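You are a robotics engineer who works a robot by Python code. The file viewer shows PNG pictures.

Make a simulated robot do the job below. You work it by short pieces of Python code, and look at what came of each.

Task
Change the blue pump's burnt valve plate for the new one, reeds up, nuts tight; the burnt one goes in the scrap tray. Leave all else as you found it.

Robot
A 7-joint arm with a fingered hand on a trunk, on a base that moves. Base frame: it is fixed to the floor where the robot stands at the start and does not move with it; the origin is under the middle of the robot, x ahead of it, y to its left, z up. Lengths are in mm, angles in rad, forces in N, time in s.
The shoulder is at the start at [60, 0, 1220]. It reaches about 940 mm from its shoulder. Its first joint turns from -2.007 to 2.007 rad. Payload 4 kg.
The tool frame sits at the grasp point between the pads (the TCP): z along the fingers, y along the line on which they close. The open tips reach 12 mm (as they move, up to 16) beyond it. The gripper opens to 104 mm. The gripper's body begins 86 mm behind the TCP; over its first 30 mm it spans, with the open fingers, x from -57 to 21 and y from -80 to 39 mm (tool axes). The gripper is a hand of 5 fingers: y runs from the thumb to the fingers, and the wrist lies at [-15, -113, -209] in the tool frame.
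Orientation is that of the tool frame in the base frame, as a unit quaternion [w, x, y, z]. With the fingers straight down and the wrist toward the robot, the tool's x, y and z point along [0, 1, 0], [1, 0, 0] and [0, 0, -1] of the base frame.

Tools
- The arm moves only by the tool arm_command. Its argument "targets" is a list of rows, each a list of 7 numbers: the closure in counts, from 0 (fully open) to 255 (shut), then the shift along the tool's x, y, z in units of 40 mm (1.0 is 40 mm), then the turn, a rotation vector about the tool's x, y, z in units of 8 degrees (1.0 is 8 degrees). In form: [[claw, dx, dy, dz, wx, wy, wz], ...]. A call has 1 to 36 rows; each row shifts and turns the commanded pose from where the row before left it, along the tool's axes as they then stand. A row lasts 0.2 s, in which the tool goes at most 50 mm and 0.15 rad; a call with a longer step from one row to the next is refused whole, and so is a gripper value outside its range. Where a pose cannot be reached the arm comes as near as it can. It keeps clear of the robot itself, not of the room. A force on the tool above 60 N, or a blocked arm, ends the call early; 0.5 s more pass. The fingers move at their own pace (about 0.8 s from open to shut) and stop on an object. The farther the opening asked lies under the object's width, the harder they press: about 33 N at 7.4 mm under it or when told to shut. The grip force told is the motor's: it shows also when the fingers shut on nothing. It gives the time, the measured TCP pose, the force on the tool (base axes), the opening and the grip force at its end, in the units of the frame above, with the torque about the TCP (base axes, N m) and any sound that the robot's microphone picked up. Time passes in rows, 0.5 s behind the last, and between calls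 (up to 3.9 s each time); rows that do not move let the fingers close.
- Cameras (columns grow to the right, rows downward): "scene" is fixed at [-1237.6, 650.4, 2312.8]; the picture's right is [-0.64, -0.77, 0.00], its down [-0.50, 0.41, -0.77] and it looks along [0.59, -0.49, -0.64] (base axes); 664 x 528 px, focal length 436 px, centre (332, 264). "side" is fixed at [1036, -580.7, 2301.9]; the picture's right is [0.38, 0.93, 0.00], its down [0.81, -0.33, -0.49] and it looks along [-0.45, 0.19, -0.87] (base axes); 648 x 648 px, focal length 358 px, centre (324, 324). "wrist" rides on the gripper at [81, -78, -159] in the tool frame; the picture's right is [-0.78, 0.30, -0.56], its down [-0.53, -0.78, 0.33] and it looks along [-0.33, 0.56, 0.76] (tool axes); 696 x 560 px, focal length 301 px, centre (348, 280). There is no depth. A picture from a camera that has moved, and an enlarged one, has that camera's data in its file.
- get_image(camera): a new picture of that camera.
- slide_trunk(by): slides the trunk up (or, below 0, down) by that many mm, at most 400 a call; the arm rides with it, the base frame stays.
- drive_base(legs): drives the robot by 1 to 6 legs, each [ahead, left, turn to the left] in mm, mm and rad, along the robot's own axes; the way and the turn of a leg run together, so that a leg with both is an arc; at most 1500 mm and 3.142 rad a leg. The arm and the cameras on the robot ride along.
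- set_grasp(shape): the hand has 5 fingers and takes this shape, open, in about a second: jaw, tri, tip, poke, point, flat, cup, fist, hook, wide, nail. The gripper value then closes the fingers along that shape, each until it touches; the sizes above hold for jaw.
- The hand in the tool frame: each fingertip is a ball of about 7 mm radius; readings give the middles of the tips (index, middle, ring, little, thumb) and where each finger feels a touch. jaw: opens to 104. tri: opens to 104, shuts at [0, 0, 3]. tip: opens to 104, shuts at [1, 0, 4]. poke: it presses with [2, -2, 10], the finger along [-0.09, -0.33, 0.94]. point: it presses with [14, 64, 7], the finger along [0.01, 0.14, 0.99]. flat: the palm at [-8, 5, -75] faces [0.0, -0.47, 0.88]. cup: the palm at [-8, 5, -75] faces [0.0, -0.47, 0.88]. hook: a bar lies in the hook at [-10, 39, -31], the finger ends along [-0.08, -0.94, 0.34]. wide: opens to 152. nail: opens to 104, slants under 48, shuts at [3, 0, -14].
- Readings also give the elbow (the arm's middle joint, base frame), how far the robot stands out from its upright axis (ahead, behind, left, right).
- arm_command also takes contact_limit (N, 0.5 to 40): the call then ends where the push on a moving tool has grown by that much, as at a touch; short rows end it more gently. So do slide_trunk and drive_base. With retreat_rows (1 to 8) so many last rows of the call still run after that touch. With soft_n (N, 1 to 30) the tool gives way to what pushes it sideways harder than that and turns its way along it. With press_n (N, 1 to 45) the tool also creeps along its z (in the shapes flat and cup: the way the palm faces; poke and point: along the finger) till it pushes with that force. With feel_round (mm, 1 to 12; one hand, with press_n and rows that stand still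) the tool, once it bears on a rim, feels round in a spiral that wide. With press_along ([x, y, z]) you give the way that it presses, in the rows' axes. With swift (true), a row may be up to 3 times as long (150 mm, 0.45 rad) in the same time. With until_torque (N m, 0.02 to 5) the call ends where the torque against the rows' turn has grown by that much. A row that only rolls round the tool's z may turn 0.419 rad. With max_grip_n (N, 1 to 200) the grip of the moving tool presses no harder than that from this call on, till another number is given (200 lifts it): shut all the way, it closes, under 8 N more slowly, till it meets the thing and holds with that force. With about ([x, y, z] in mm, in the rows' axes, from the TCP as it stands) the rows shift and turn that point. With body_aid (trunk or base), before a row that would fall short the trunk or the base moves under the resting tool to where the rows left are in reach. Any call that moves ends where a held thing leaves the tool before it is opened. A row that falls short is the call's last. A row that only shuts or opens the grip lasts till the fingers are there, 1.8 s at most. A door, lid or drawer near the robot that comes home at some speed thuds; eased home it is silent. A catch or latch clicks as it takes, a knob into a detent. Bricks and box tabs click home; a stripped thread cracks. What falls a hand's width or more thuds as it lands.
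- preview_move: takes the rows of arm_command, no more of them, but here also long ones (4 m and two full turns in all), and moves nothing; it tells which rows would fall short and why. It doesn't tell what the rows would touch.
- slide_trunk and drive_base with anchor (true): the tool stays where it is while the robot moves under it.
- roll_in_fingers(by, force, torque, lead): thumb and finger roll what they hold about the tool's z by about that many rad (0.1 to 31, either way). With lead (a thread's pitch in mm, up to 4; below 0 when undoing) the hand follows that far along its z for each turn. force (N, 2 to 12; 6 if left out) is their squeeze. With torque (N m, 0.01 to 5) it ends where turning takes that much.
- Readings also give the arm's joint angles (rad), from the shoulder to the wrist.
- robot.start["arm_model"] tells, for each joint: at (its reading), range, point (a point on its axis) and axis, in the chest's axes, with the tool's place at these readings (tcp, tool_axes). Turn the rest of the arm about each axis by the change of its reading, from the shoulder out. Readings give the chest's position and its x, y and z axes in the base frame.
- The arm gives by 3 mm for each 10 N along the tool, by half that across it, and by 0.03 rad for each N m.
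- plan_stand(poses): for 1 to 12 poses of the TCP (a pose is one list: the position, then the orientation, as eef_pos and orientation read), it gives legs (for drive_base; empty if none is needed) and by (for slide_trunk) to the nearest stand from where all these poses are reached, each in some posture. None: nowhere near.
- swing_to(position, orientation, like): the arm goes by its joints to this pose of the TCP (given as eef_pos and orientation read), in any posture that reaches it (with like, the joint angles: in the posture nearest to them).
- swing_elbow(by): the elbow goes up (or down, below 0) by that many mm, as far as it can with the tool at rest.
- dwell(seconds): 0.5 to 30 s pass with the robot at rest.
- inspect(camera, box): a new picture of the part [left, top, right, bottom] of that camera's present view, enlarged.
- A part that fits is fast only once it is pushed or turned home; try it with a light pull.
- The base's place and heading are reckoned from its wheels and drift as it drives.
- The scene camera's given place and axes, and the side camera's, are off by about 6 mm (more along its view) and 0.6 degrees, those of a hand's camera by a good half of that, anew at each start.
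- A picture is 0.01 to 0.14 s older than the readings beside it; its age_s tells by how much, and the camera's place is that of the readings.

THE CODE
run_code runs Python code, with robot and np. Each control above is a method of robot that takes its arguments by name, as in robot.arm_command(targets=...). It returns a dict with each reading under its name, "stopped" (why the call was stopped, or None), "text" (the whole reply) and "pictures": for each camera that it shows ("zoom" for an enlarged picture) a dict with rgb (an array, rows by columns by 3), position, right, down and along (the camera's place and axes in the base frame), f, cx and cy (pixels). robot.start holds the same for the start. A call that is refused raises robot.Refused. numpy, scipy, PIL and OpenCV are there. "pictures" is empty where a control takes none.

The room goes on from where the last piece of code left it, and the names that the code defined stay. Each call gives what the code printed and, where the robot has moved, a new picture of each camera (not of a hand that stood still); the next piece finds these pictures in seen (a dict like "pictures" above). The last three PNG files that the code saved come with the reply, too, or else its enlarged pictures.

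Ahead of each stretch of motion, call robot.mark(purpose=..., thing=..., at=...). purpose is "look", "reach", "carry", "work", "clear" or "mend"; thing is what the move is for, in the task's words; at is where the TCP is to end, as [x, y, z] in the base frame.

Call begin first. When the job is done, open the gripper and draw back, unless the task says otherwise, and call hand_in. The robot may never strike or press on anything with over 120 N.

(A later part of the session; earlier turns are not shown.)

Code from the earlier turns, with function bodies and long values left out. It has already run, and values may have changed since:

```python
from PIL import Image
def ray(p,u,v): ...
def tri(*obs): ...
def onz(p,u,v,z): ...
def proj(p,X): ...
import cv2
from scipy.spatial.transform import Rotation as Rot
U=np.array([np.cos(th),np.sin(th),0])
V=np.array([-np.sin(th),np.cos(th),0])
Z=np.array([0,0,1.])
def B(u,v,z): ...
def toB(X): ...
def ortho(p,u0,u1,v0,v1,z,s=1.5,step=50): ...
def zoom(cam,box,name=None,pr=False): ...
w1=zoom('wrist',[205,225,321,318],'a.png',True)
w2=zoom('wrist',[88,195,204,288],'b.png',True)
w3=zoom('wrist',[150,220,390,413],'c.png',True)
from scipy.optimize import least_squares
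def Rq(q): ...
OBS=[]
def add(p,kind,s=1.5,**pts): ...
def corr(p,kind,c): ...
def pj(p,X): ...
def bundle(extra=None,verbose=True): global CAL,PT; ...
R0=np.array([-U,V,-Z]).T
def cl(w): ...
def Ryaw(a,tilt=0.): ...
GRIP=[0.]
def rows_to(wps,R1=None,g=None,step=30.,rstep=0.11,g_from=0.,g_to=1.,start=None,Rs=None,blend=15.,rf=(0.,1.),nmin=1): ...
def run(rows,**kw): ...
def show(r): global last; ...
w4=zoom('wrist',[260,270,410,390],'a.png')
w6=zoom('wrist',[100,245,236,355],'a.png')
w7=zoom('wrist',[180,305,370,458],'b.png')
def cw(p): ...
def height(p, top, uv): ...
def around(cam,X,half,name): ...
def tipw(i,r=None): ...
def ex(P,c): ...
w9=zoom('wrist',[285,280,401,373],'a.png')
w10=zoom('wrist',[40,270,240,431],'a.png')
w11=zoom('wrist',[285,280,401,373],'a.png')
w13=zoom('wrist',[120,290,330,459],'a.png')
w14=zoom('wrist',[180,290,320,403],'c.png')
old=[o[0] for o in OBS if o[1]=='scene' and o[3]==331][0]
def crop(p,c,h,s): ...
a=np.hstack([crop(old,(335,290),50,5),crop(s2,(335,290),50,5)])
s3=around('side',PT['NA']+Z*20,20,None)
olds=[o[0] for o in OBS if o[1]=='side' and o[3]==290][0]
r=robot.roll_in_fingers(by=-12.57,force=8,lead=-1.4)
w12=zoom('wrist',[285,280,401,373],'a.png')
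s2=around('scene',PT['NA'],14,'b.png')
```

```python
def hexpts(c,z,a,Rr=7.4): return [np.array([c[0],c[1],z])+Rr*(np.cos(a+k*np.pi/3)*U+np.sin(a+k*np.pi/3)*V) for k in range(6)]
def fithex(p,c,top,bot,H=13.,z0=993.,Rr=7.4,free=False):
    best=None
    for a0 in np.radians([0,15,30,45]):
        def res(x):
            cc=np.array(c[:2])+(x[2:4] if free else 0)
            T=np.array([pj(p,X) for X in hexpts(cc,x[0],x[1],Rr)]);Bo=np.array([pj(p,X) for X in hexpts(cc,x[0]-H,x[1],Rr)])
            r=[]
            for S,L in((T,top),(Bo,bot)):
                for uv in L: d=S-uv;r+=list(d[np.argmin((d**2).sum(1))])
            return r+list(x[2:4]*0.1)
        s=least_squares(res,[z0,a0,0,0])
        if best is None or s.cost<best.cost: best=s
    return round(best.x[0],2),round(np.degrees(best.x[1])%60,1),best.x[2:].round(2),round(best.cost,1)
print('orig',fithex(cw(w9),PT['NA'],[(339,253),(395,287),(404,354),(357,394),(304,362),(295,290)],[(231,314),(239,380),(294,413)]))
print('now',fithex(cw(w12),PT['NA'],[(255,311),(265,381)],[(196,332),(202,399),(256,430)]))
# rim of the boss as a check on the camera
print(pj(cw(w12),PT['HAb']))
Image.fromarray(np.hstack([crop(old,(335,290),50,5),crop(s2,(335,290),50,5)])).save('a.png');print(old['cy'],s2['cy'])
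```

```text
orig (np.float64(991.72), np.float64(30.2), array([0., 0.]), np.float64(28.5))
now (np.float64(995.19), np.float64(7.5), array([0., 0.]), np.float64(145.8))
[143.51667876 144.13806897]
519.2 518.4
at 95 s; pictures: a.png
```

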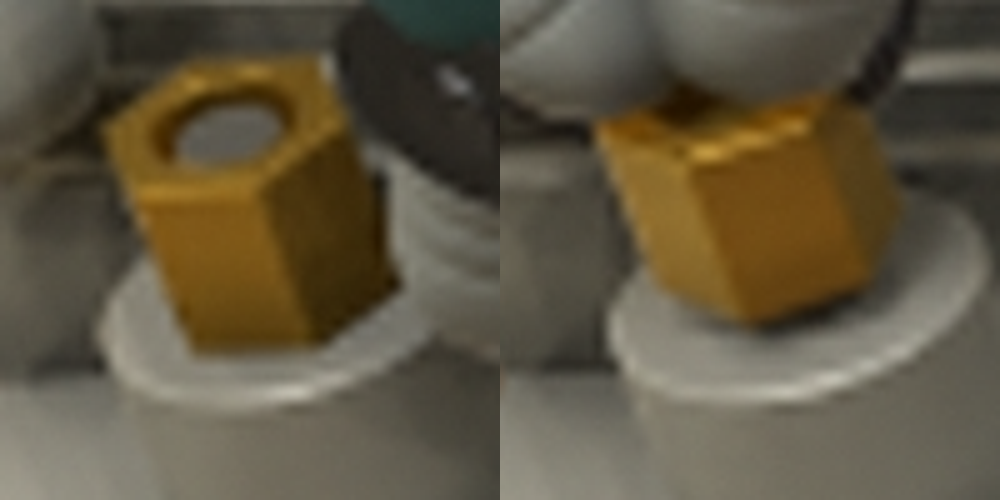

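```python
def yaw_now():
    y=Rq(last['orientation'])[:,1];return np.arctan2(-(y@U),y@V)
def ease(n,ramp=2):
    w=np.minimum(1,np.minimum(np.arange(1,n+1),np.arange(n,0,-1))/(ramp+1));return np.cumsum(w)/w.sum()
def rollrows(dyaw,g,rate=0.28,dz=0.,ramp=2):
    n=int(np.ceil(abs(dyaw)/rate))+ramp;e=np.diff(np.concatenate([[0],ease(n,ramp)]))
    return [[float(g),0,0,float(-dz*k/40),0,0,float(-dyaw*k/np.radians(8))] for k in e]
GRIP[0]=255
y0=np.radians(-112.5)
robot.mark(purpose='mend',thing='left nut of the blue pump',at=list(map(float,B(365.4,697,991.3))))
p0=np.array(last['eef_pos']);Rm=Rq(last['orientation'])
rows=[[cl(26),0,0,-1/40,0,0,0],[cl(26),0,0,0,0,0,0]];GRIP[0]=cl(26)
rows+=rows_to([B(365.4,697,991.3)],Ryaw(y0),start=p0+Z*1,Rs=Rm,rstep=0.145)
print(len(rows));print(robot.preview_move(targets=rows)['text'])
print(robot.preview_move(targets=rows+[[255,0,0,0,0,0,-3]]*10)['text'])
```

```text
20
every row is in reach
fingertips at the last pose, as now bent (base frame): [[709.0, 347.0, 989.0], [695.0, 350.0, 1047.0], [679.0, 344.0, 1055.0], [670.0, 338.0, 1060.0], [701.0, 355.0, 990.0]]
every row is in reach
fingertips at the last pose, as now bent (base frame): [[698.0, 349.0, 989.0], [708.0, 359.0, 1047.0], [710.0, 376.0, 1055.0], [710.0, 387.0, 1060.0], [709.0, 351.0, 990.0]]
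at 95 s; pictures: scene, wrist, side
```

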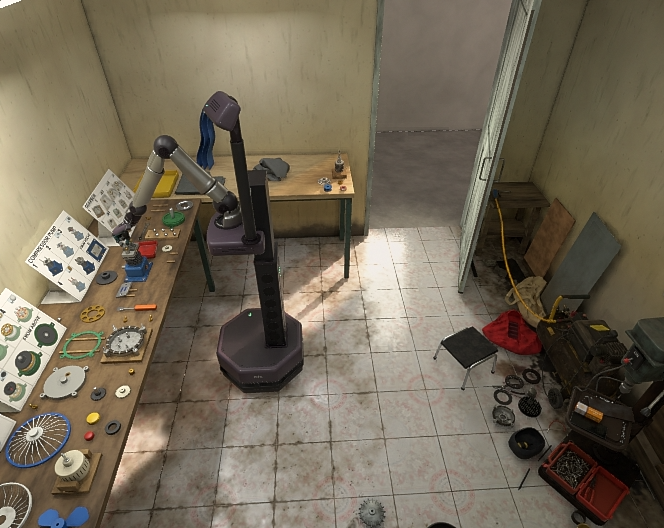

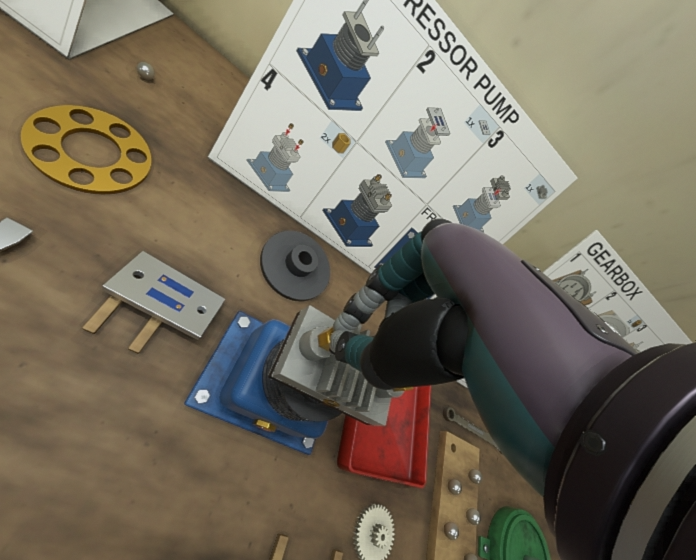

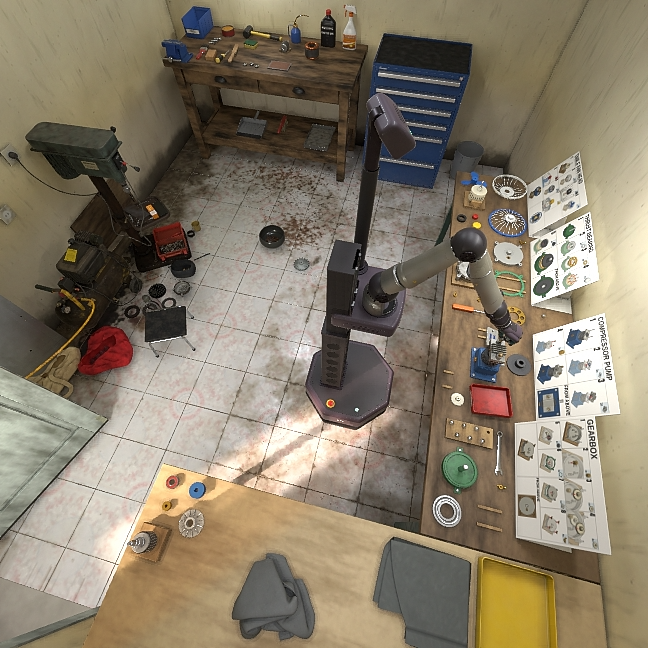

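```python
r=run(rows);print(r['joint angles'])
w15=zoom('wrist',[285,280,401,373],'a.png')
```

```text
t 100.5 stopped None | uvz [364.7 697.3 992.1] rot(uvz deg) [  -0.     -0.43 -112.41] | F [ 1.5 -0.3 -0.2] T [-0.01, 0.01, -0.02] | w 24.3 g 0.1
    fingertips: [[0.1, 20.3, 3.8], [-9.7, -3.8, -46.6], [-25.3, -6.7, -55.2], [-36.6, -8.3, -62.3], [0.8, -21.1, 2.4]]
    joints allow a turn about the tool's z of: [1.396, -5.585]
[-0.867, 1.478, -1.398, 1.274, 0.777, 1.463, 1.648]
at 100 s; pictures: scene, wrist, side, a.png
```

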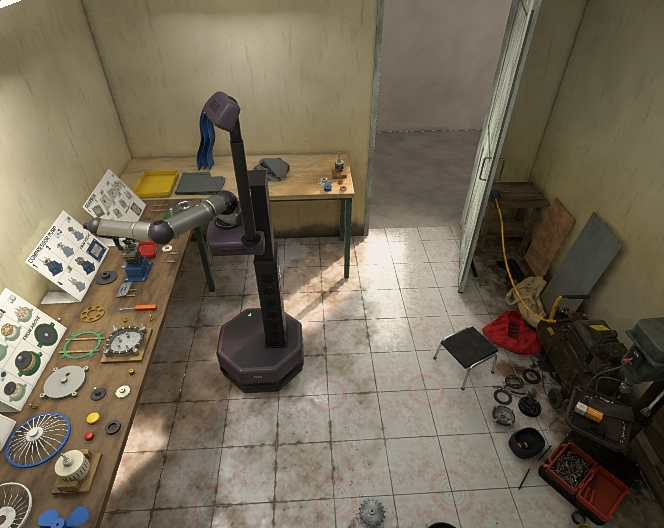

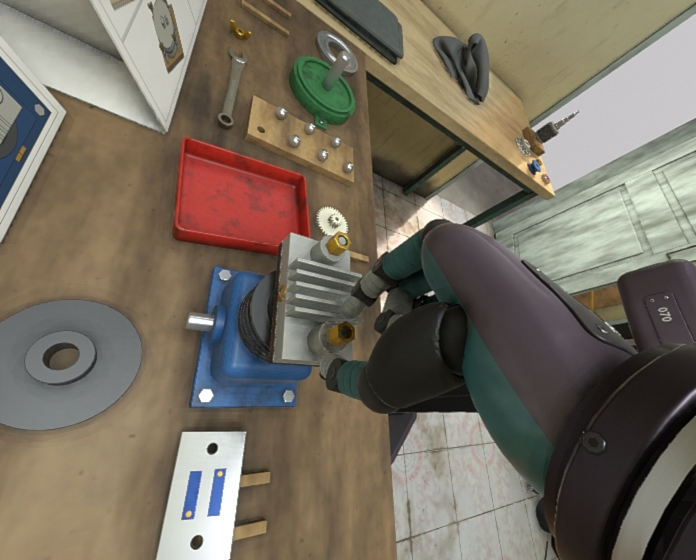

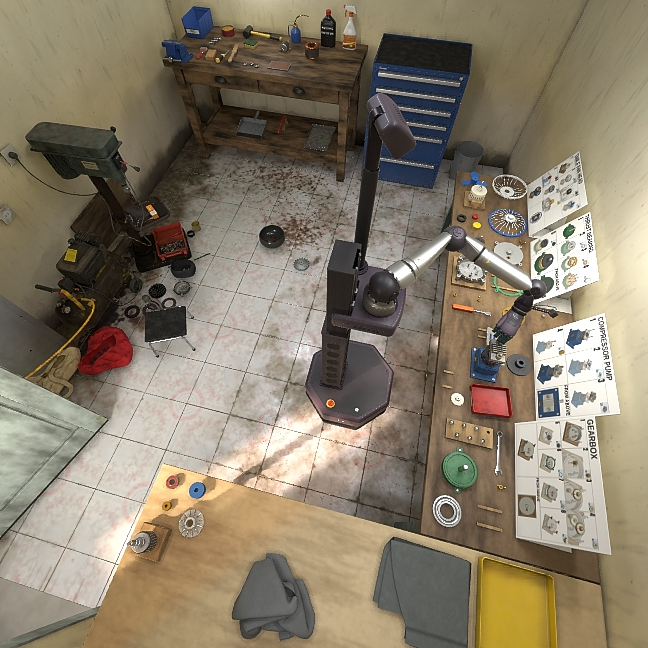

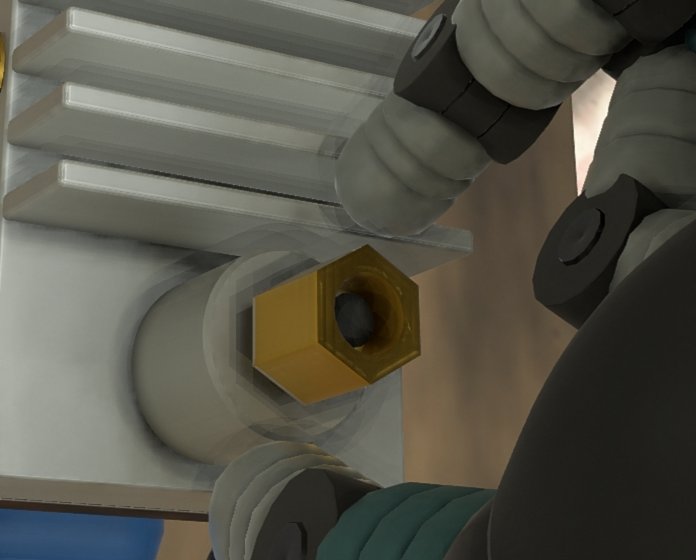

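```python
print(fithex(cw(w15),PT['NA'],[(366,243),(419,283),(421,354),(369,385),(321,344),(318,268)],[(253,297),(254,365),(307,403)]),fithex(cw(w15),PT['NA'],[(366,243),(419,283),(421,354),(369,385),(321,344),(318,268)],[(253,297),(254,365),(307,403)],free=True))
robot.mark(purpose='work',thing='left nut of the blue pump',at=list(map(float,B(365.4,697,993))))
ST=np.radians(240)
rows=[[255,0,0,0,0,0,0]]+rollrows(ST,255,rate=0.146,dz=0.83)+[[255,0,0,-0.8/40,0,0,0]]+[[255,0,0,0,0,0,0]]*3
print(len(rows))
r=run(rows,max_grip_n=8)
w15=zoom('wrist',[285,280,401,373],'a.png');s2=around('scene',PT['NA'],14,'b.png')
```

```text
(np.float64(994.92), np.float64(59.4), array([0., 0.]), np.float64(141.1)) (np.float64(993.38), np.float64(0.5), array([ 0.27, -1.18]), np.float64(20.5))
36
t 108.7 stopped None | uvz [364.5 696.8 993.7] rot(uvz deg) [-9.0000e-02  2.7000e-01  1.2768e+02] | F [ 0.2 -0.4  0.1] T [0.01, 0.01, 0.0] | w 7.2 g 8.1
    mean force: [-0.56, -0.21, 0.05]
    fingertips: [[1.1, 10.0, 5.5], [-7.9, -1.3, -59.1], [-24.9, -4.8, -66.4], [-37.5, -6.3, -70.0], [1.4, -13.2, 2.9]]
    touch: [[1.0, 6.2, 4.6], -, -, -, [0.5, -8.1, 3.3]]
    joints allow a turn about the tool's z of: [5.585, -1.396]
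at 109 s; pictures: scene, wrist, side, a.png, b.png
```

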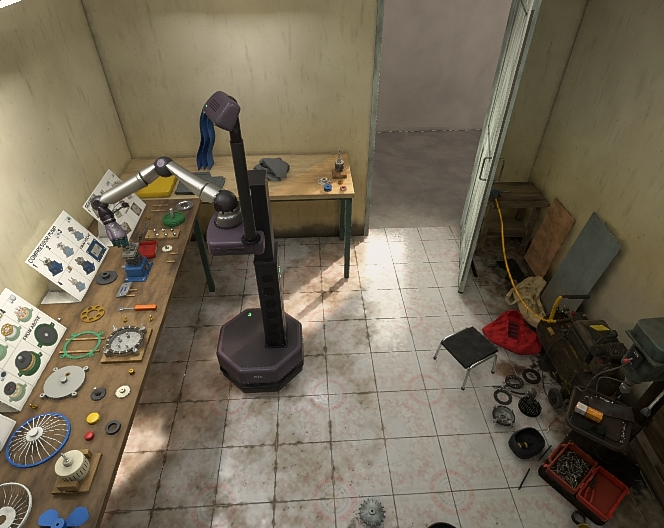

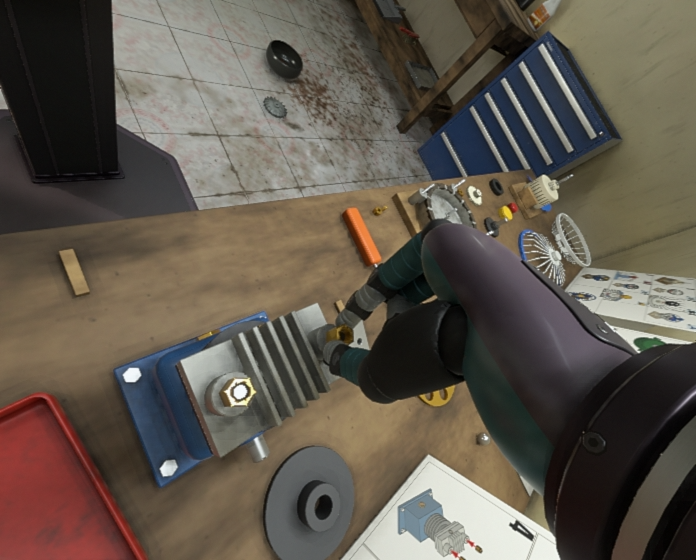

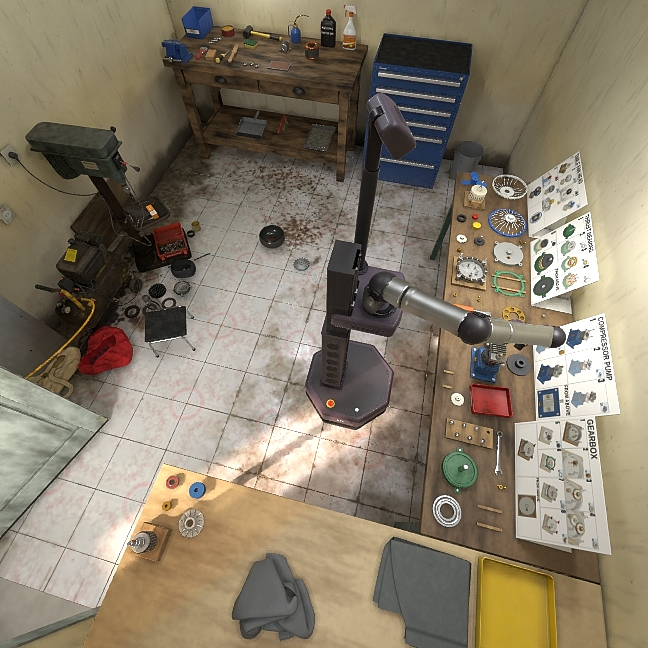

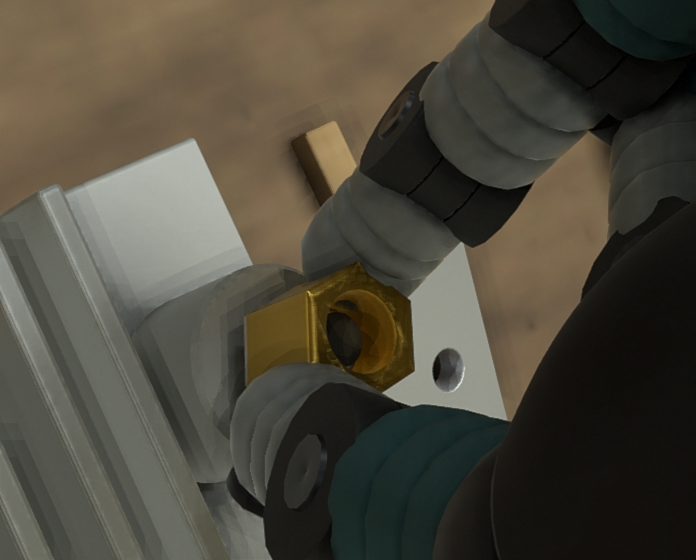

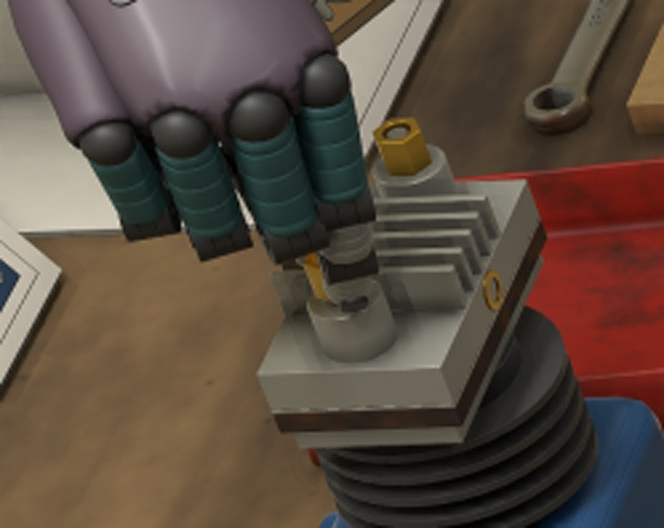

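```python
print(fithex(cw(w15),PT['NA'],[(358,263),(410,301),(415,372),(309,291),(313,362)],[(245,317),(247,386)],free=True))
r=run([[255,0,0,-1/40,0,0,0]]*2+[[255,0,0,0,0,0,0]]*3)
w15=zoom('wrist',[285,280,401,373],'a.png')
```

```text
(np.float64(992.79), np.float64(2.1), array([-0.39,  0.27]), np.float64(4.3))
t 110.1 stopped None | uvz [364.8 698.1 993.3] rot(uvz deg) [-9.0000e-02  2.7000e-01  1.2768e+02] | F [-0.8 -0.3 -4. ] T [0.02, -0.01, 0.03] | w 7.1 g 8.1
    mean force: [-1.34, 0.24, -3.96]
    fingertips: [[1.1, 10.0, 5.5], [-7.9, -1.3, -59.1], [-24.9, -4.8, -66.4], [-37.5, -6.3, -70.0], [1.4, -13.2, 2.9]]
    touch: [[0.4, 6.2, 5.4], -, -, -, [-0.1, -6.4, 3.1]]
    joints allow a turn about the tool's z of: [5.585, -1.396]
at 110 s; pictures: scene, wrist, side, a.png
```

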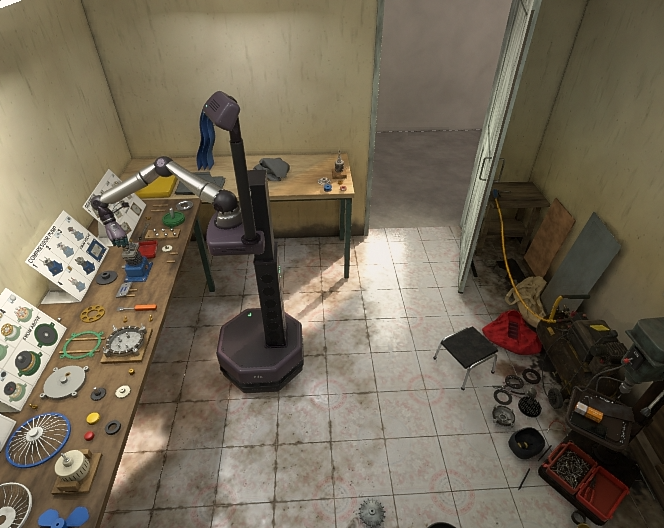

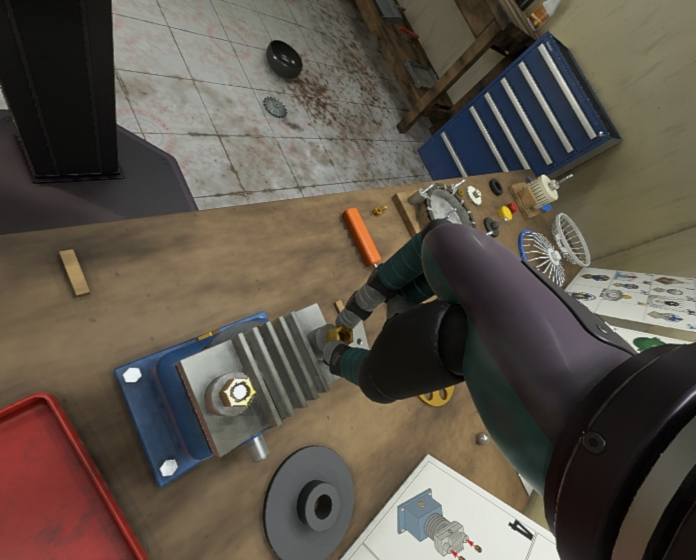

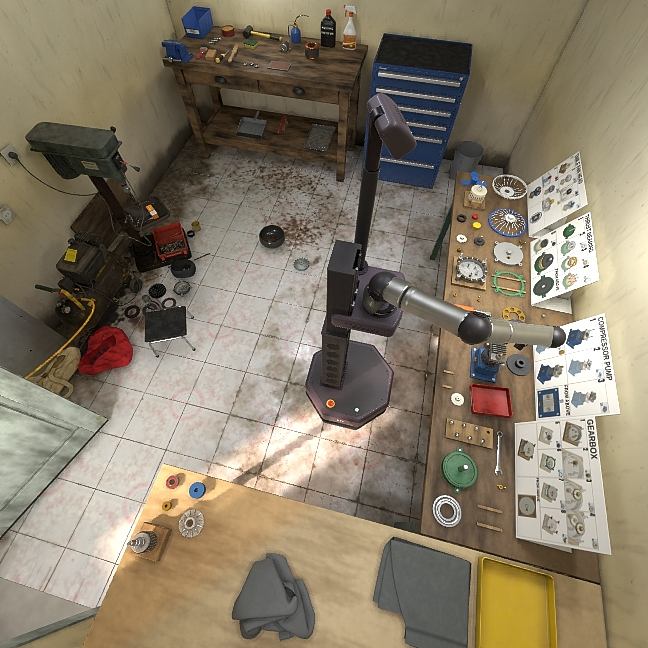

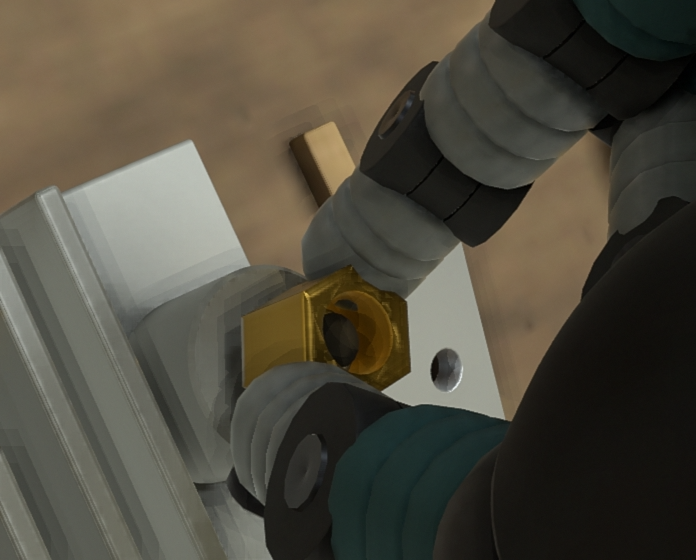

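```python
def windback(dyaw,down=0.,w=28):
    g=cl(w)
    rows=[[g,0,0,down/40,0,0,0],[g,0,0,0,0,0,0]]+rollrows(dyaw,g,rate=0.28)
    return run(rows)
def stroke_off(ang=ST,pull=2.0,pitch=1.25):
    rows=[[255,0,0,0,0,0,0]]+rollrows(ang,255,rate=0.146,dz=pitch*ang/2/np.pi)+[[255,0,0,-pull/40,0,0,0]]+[[255,0,0,0,0,0,0]]*3
    return run(rows,max_grip_n=8)
SC=[]
def scshot(name='NA'):
    p=around('scene',PT[name],14,None);SC.append(p);return p
down=2.8
for i in range(2):
    windback(-ST,down);scshot()
    r=stroke_off();down=2.0
    if r['stopped'] or r['width']<5 or r['mean force'][2]>-1.5: break
w15=zoom('wrist',[285,280,401,373],'a.png')
Image.fromarray(np.hstack([crop(p,(335,285),50,3) for p in [old]+SC])).save('b.png')
```

```text
t 114.8 stopped None | uvz [363.4 696.6 991.5] rot(uvz deg) [ 4.000e-02 -1.300e-01 -1.123e+02] | F [-0.  -0.5  0.4] T [0.0, -0.02, 0.03] | w 27.7 g 0.1
    fingertips: [[0.3, 20.7, 3.8], [-8.2, -4.2, -47.2], [-25.2, -7.1, -56.4], [-36.3, -8.1, -62.0], [-0.4, -21.7, 3.6]]
    joints allow a turn about the tool's z of: [1.396, -5.585]
t 123.2 stopped None | uvz [365.9 697.8 993.4] rot(uvz deg) [ 1.8000e-01 -9.0000e-02  1.2801e+02] | F [ 2.1  1.9 -0.9] T [-0.01, -0.01, -0.03] | w 8.9 g 8.2
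    mean force: [2.34, 0.31, -0.16]
    fingertips: [[0.5, 11.6, 3.7], [-8.5, -2.6, -59.4], [-24.0, -4.6, -65.7], [-37.3, -5.5, -70.5], [1.5, -10.7, 2.8]]
    touch: [[1.1, 7.5, 3.9], -, -, -, [0.7, -5.6, 3.6]]
    joints allow a turn about the tool's z of: [5.585, -1.396]
at 123 s; pictures: scene, wrist, side, a.png, b.png
```

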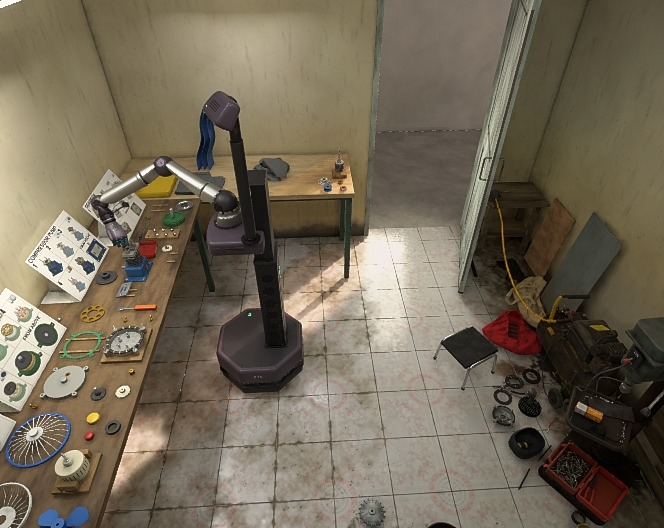

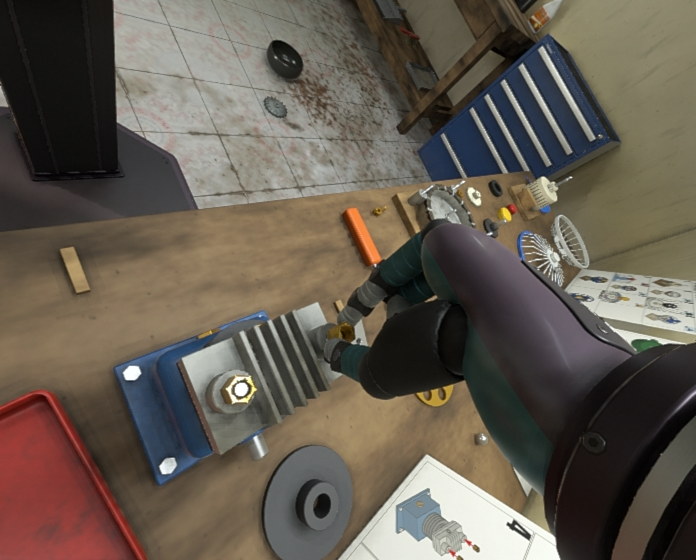

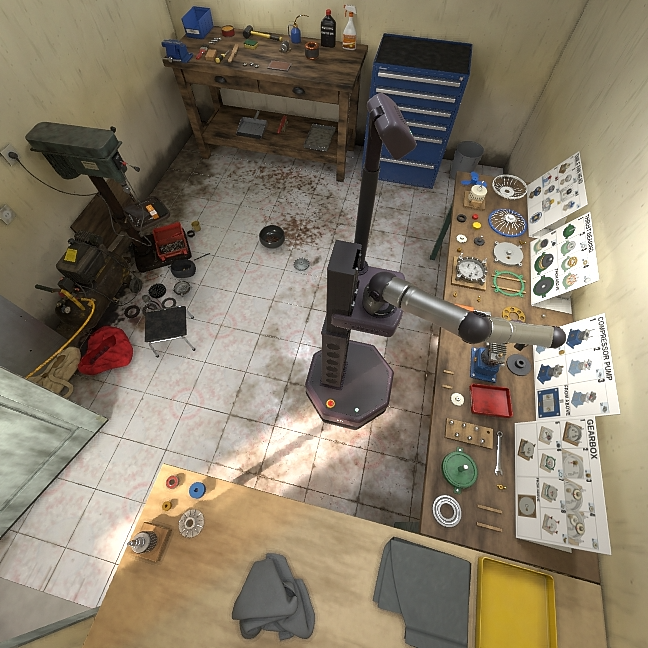

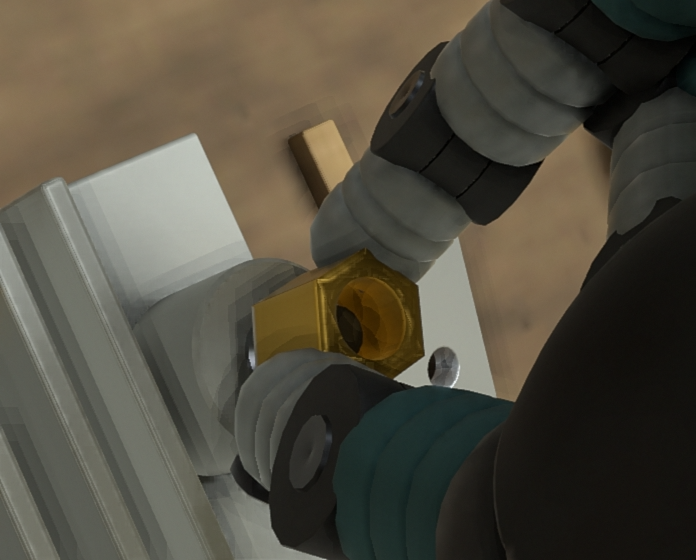

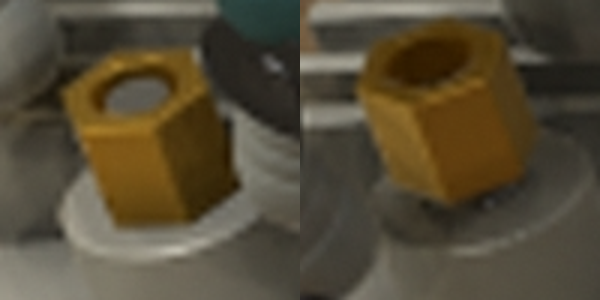

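```python
r=run([[255,0,0,-1.5/40,0,0,0]]*3+[[255,0,0,-3/40,0,0,0]]*4,contact_limit=3)
w15=zoom('wrist',[285,280,401,373],'a.png');s2=around('scene',PT['NA'],14,'b.png')
```

```text
t 125.1 stopped None | uvz [ 363.6  697.3 1010. ] rot(uvz deg) [ 1.8000e-01 -9.0000e-02  1.2801e+02] | F [0.4 0.9 0.9] T [0.0, 0.01, 0.01] | w 9.8 g 8.2
    fingertips: [[0.5, 11.6, 3.7], [-8.5, -2.6, -59.4], [-24.0, -4.6, -65.7], [-37.3, -5.5, -70.5], [1.5, -10.7, 2.8]]
    touch: [[1.1, 7.2, 5.0], -, -, -, [1.1, -6.0, 2.4]]
    joints allow a turn about the tool's z of: [5.585, -1.222]
at 125 s; pictures: scene, wrist, side, a.png, b.png
```

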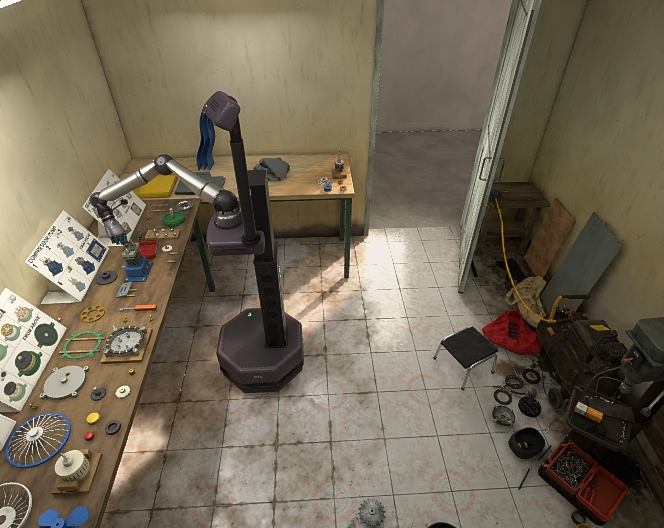

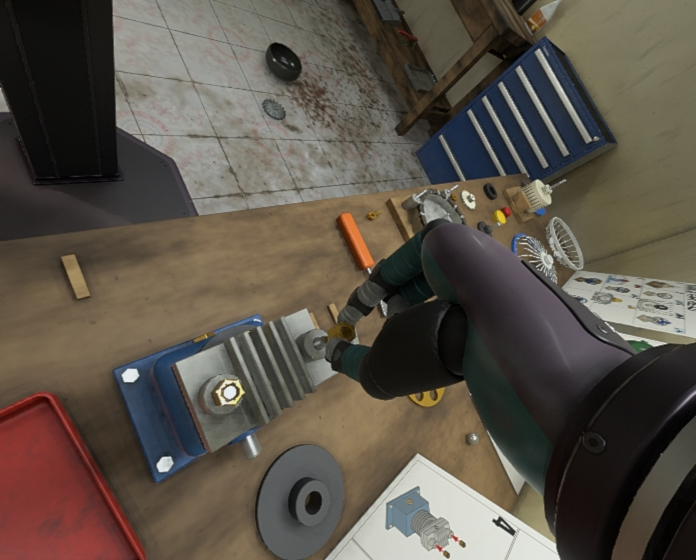

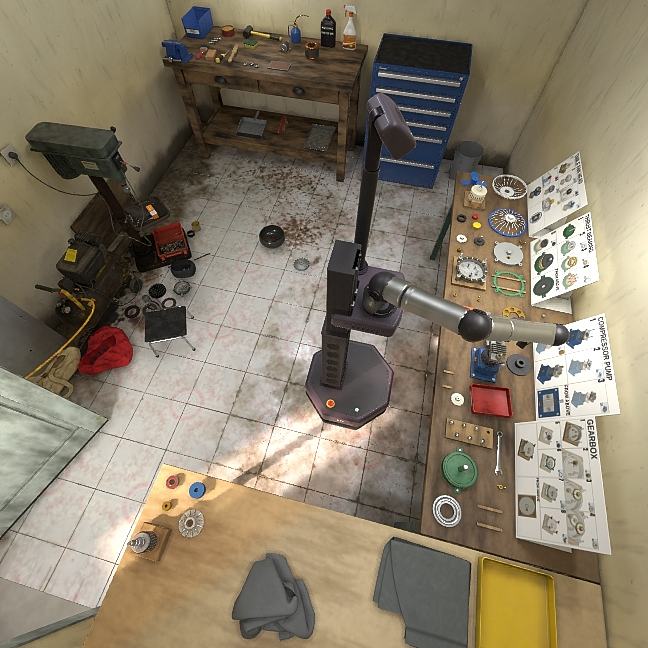

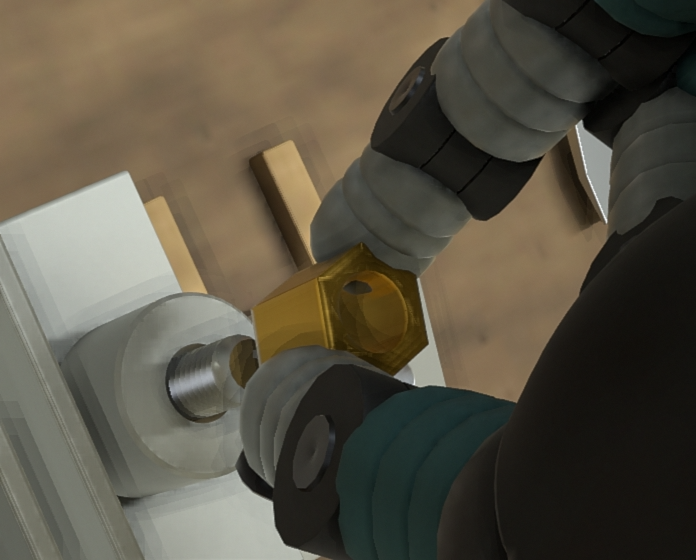

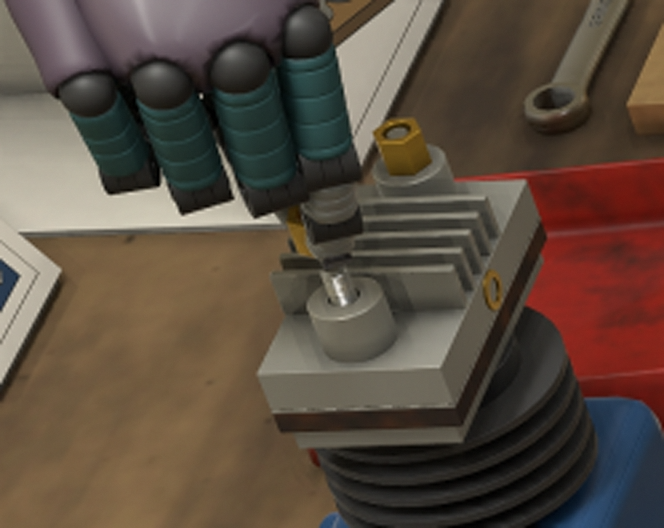

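```python
def toolcam(p):
    q=cw({k:v for k,v in p.items() if k!='tcp'});Rm=Rq(p['q'])
    q=dict(q);q.update(position=Rm.T@(q['position']-p['tcp']),right=Rm.T@q['right'],down=Rm.T@q['down'],along=Rm.T@q['along']);return q
def nutpose(p,top,bot,H=13.,Rr=7.4,ysig=0.5,y0=0.5):
    q=toolcam(p);best=None
    for a0 in np.radians([0,20,40]):
        def res(x):
            Rm=Rot.from_rotvec([x[3],x[4],0]).as_matrix();r=[]
            for dz,L in((-H/2,top),(H/2,bot)):
                S=np.array([pj(q,x[:3]+Rm@[Rr*np.cos(x[5]+k*np.pi/3),Rr*np.sin(x[5]+k*np.pi/3),dz]) for k in range(6)])
                for uv in L: d=S-uv;r+=list(d[np.argmin((d**2).sum(1))]/1.5)
            return r+[(x[1]-y0)/ysig,x[3]/0.2,x[4]/0.2]
        s=least_squares(res,[0,0,3,0,0,a0])
        if best is None or s.cost<best.cost: best=s
    x=best.x;print('centre',x[:3].round(1),'tilt deg',np.degrees(x[3:5]).round(1),'ang',round(np.degrees(x[5])%60,1),'cost',round(best.cost,1));return x
x=nutpose(w15,[(361,243),(416,274),(429,342),(321,278),(333,348)],[(252,309),(261,371)],y0=0.6)
x=nutpose(w9,[(339,253),(395,287),(404,354),(357,394),(304,362),(295,290)],[(231,314),(239,380),(294,413)],y0=-1.0)
print(toolcam(w15)['position'],toolcam(w9)['position'])
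# bench height: foot of the pump's base plate and the stick ends
add(w10,'wrist',2,bc=(584,552));add(w7,'wrist',2,bc=(19,355));add(w3,'wrist',1.5,bc=(41,267))
print(tri((cw(w10),584,552),(cw(w7),19,355),(cw(w3),41,267)))
print('stick foot',tri((cw(w2),41,370),(cw(w10),52,531)), tri((cw(w2),226,472),(cw(w6),180,541),(cw(w10),279,501)))
```

```text
centre [-1.7  0.7  6.8] tilt deg [2.9 2.2] ang 58.1 cost 5.9
centre [ 2.  -0.2  5.5] tilt deg [-0.8  0.4] ang 59.1 cost 6.1
[  79.03208329  -80.16912484 -155.51042764] [  80.6963293   -78.21901588 -156.74496592]
(array([640.4, 330.7, 805.6]), [0.3, 0.4, 0.3])
stick foot (array([565.9, 415.7, 800.7]), [0.4, 0.4]) (array([598.8, 391. , 800. ]), [0.2, 0.5, 0.5])
at 125 s; pictures: none, as the robot has not moved
```

```python
WP=[w1,w4,w9,w11,w13,w12,w15]
def raw_tool(p):
    Rm=Rq(p['q']);return Rm.T@(p['position']-p['tcp']),Rm.T@np.array([p['right'],p['down'],p['along']]).T
for p in WP:
    a,b=raw_tool(p);print(a.round(1),b[:,2].round(3))
CPOS=np.mean([raw_tool(p)[0] for p in WP],axis=0);CROT=Rot.from_matrix([raw_tool(p)[1] for p in WP]).mean().as_matrix()
print(CPOS,CROT.T)
def toolcam(p):
    q={k:v for k,v in p.items() if k!='tcp'};q.update(position=CPOS,right=CROT[:,0],down=CROT[:,1],along=CROT[:,2]);return cw(q)
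x=nutpose(w15,[(361,243),(416,274),(429,342),(321,278),(333,348)],[(252,309),(261,371)],y0=0.6,ysig=0.3)
x=nutpose(w11,[(345,251),(401,287),(408,355),(303,287)],[(237,308),(244,376)],y0=0.6,ysig=0.3)
```

```text
[  81.6  -77.4 -156.7] [-0.332  0.555  0.762]
[  83.1  -78.3 -158.8] [-0.334  0.557  0.761]
[  82.4  -78.7 -158.9] [-0.335  0.556  0.761]
[  81.3  -79.6 -158.5] [-0.335  0.556  0.761]
[  80.2  -78.2 -158.4] [-0.332  0.557  0.762]
[  81.3  -78.4 -158.3] [-0.333  0.556  0.762]
[  80.8  -80.7 -157.6] [-0.334  0.558  0.76 ]
[  81.5356712   -78.75742599 -158.17018782] [[-0.7767052   0.29550048 -0.55624499]
 [-0.53432069 -0.77672683  0.3334619 ]
 [-0.33351226  0.5562148   0.76117979]]
centre [0.4 1.  3.7] tilt deg [2.9 2.1] ang 58.1 cost 10.2
centre [0.5 0.8 6.8] tilt deg [-1.5  1.6] ang 60.0 cost 4.5
at 125 s; pictures: none, as the robot has not moved
```

```python
PA=B(275,555,814)
robot.mark(purpose='carry',thing='left nut, onto the bench',at=list(map(float,PA)))
rows=rows_to([B(355,680,1025),B(285,565,990),B(275,555,824)],R0,step=32,rstep=0.145,blend=60,rf=(0,0.85))
print(len(rows));r=run(rows)
wa=zoom('wrist',[285,280,401,373],'a.png')
r=run([[255,0,0,2/40,0,0,0]]*9,contact_limit=2)
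wb=zoom('wrist',[285,280,401,373],'b.png');s2=around('scene',PA,14,'c.png')
```

```text
24
t 130.4 stopped None | uvz [276.1 553.9 824.7] rot(uvz deg) [-0.25  0.04 -0.1 ] | F [0.2 0.5 0.5] T [0.04, -0.01, 0.0] | w 9.9 g 8.0
    fingertips: [[0.5, 11.6, 3.7], [-8.5, -2.6, -59.4], [-24.0, -4.6, -65.7], [-37.3, -5.5, -70.5], [1.5, -10.7, 2.8]]
    touch: [[0.4, 6.9, 3.6], -, -, -, [1.4, -5.4, 3.5]]
    joints allow a turn about the tool's z of: [5.76, -4.363]
t 132.7 stopped stopped in row 9: the force on the tool changed by as much as was asked; the commanded pose now lies on the row's line, as far along as the tool got | uvz [275.6 554.9 812.9] rot(uvz deg) [-0.25  0.04 -0.1 ] | F [ 0.4  0.2 -0.9] T [0.01, 0.0, 0.02] | w 10.6 g 7.9
    fingertips: [[0.5, 11.6, 3.7], [-8.5, -2.6, -59.4], [-24.0, -4.6, -65.7], [-37.3, -5.5, -70.5], [1.5, -10.7, 2.8]]
    touch: [[0.6, 7.8, 4.2], -, -, -, [0.8, -5.2, 3.2]]
    joints allow a turn about the tool's z of: [4.887, -4.363]
    stopped in row 9: the force on the tool changed by as much as was asked; the commanded pose now lies on the row's line, as far along as the tool got
at 133 s; pictures: scene, wrist, side, a.png, b.png, c.png
```

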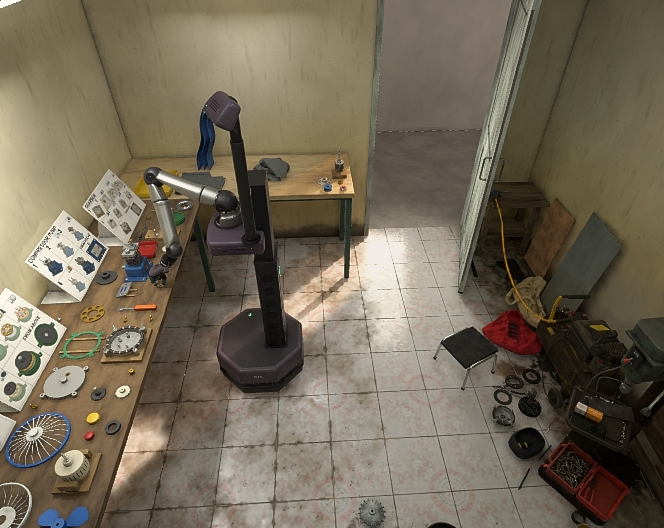

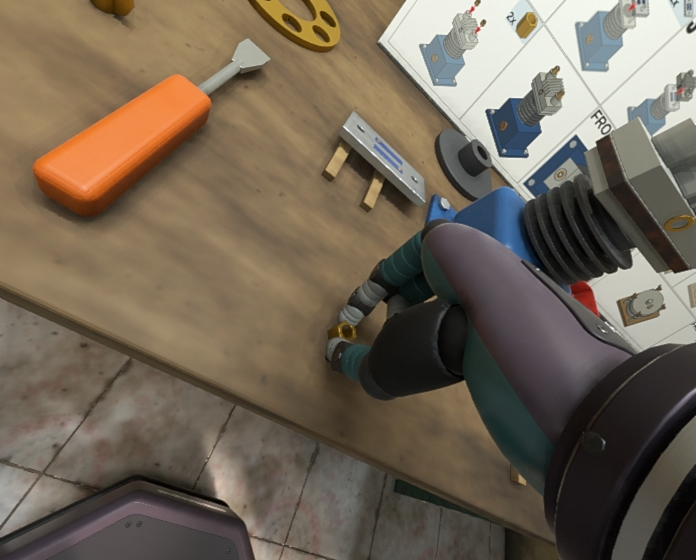

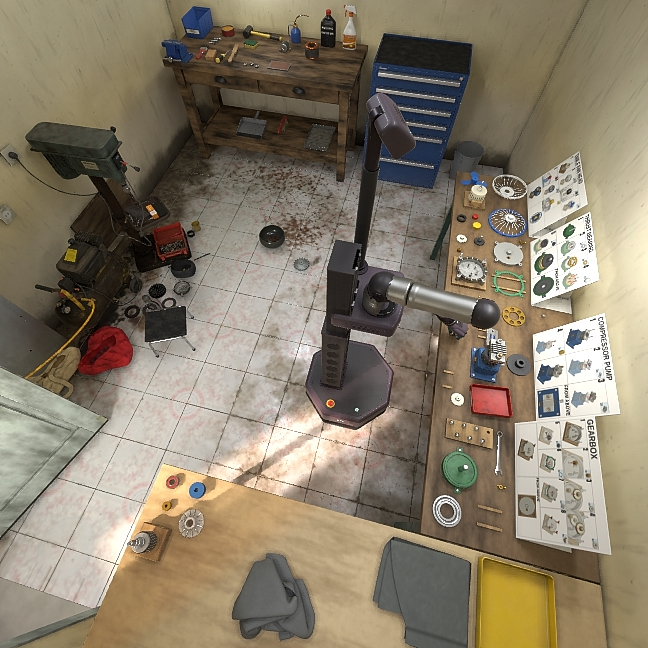

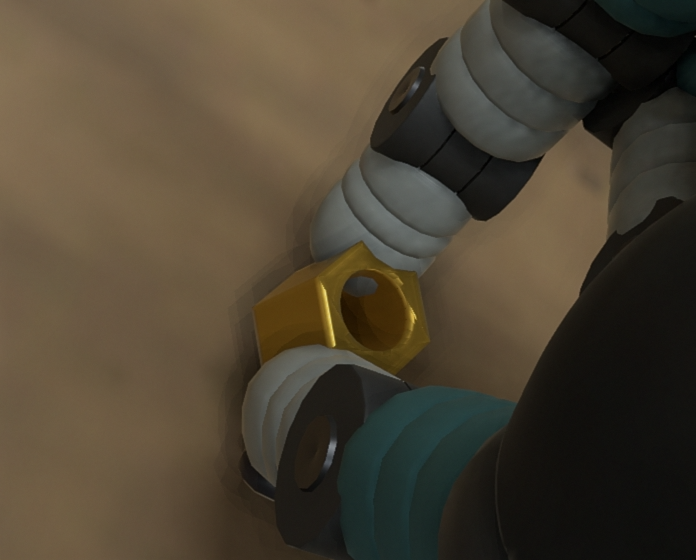

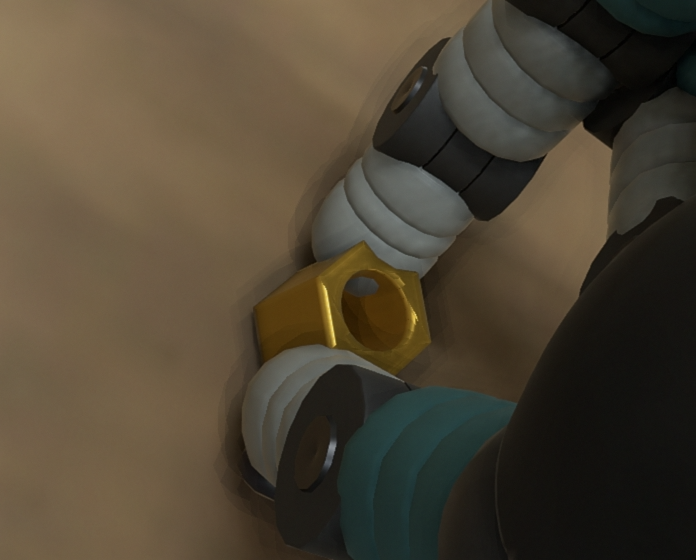

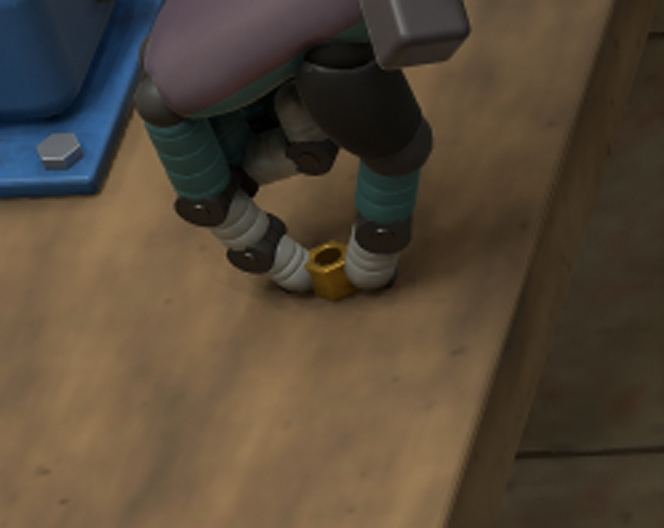

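```python
NUTA_TCP=np.array(last['eef_pos'])
w16=zoom('wrist',[520,105,696,247],'a.png');w17=zoom('wrist',[315,105,445,210],'b.png')
```

```text
at 133 s; pictures: a.png, b.png
```

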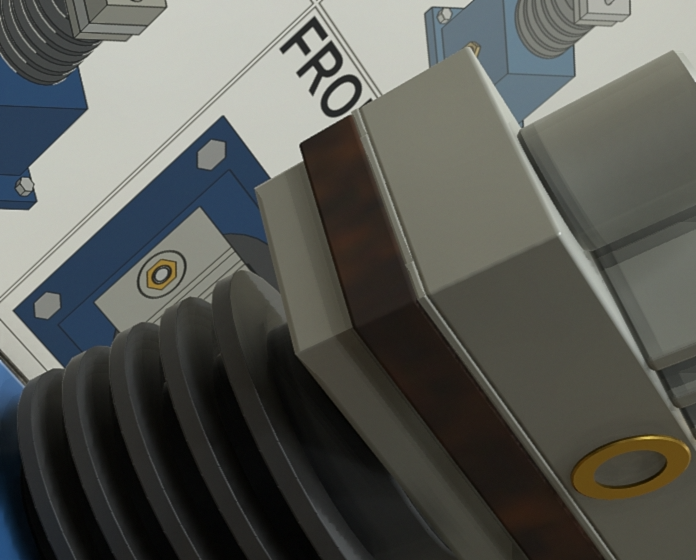

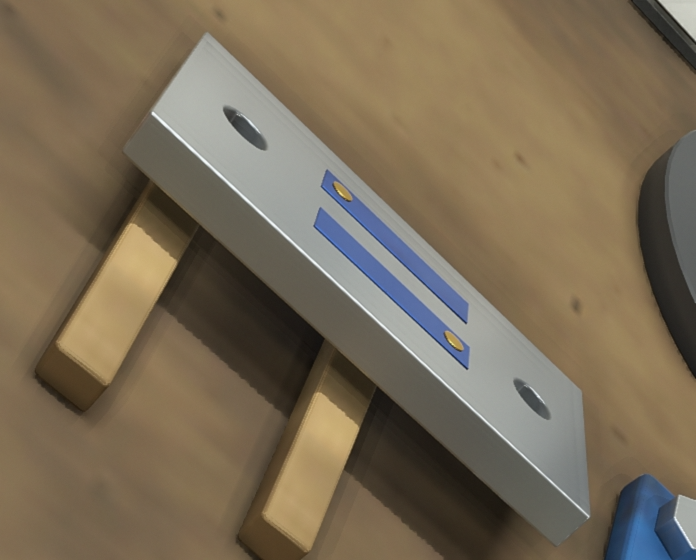

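```python
add(w17,'wrist',1.5,PLf=(153,113),PLb=(206,32),PRf=(590,516),PRb=(582,390),PhL=(245,127),PhR=(532,398),rv1=(342,191),rv2=(454,341))
q=cw(w16);top=PT['HAf']
print('head top',height(q,top,(559,234)),'head bottom',height(q,top,(421,297)),'plate bottom',height(q,top,(355,329)),'flange bottom',height(q,top,(298,356)),pj(q,top))
bundle(ex,verbose=False)
for k in ('PLf','PLb','PRf','PRb','PhL','PhR','NB'): print(k,toB(PT[k]))
n=np.cross(PT['PRf']-PT['PLb'],PT['PRb']-PT['PLf']);n/=np.linalg.norm(n);print('normal',n@U,n@V,n[2])
for t in (6,7,8,9): print(t,pj(cw(w17),PT['PLf']-n*t).round(),pj(cw(w17),PT['PRf']-n*t).round())
robot.mark(purpose='clear',thing='left nut',at=list(map(float,B(275,555,850))))
GRIP[0]=255
r=run([[cl(22),0,0,-0.5/40,0,0,0],[cl(28),0,0,0,0,0,0],[cl(28),0,0,-6/40,0,0,0],[cl(28),0,0,-16/40,0,0,0]])
wa=zoom('wrist',[270,290,386,383],'a.png')
```

```text
head top 958.9 head bottom 943.7 plate bottom 935.6 flange bottom 928.1 [575.49008204 233.82308129]
PLf [207.9 705.3 824.3]
PLb [209.8 758.3 809.4]
PRf [302.9 701.9 825.3]
PRb [305.  754.8 810.6]
PhL [222.4 731.5 817.2]
PhR [290.2 728.9 817.8]
NB [433.3 696.5 991.3]
normal -0.0006539059295192259 0.2688041758030044 0.9631946259598332
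6 [128. 145.] [563. 541.]
7 [124. 151.] [559. 545.]
8 [120. 156.] [554. 549.]
9 [116. 161.] [550. 552.]
t 134.8 stopped None | uvz [276.5 554.7 833.5] rot(uvz deg) [-0.14  0.07 -0.1 ] | F [-0.5  0.  -1.2] T [-0.01, 0.0, 0.03] | w 29.7 g 0.1
    fingertips: [[0.1, 21.1, 3.4], [-8.7, -4.5, -47.5], [-25.1, -6.2, -54.7], [-37.3, -8.2, -61.4], [0.1, -21.7, 2.7]]
    joints allow a turn about the tool's z of: [5.76, -4.363]
at 135 s; pictures: scene, wrist, side, a.png
```

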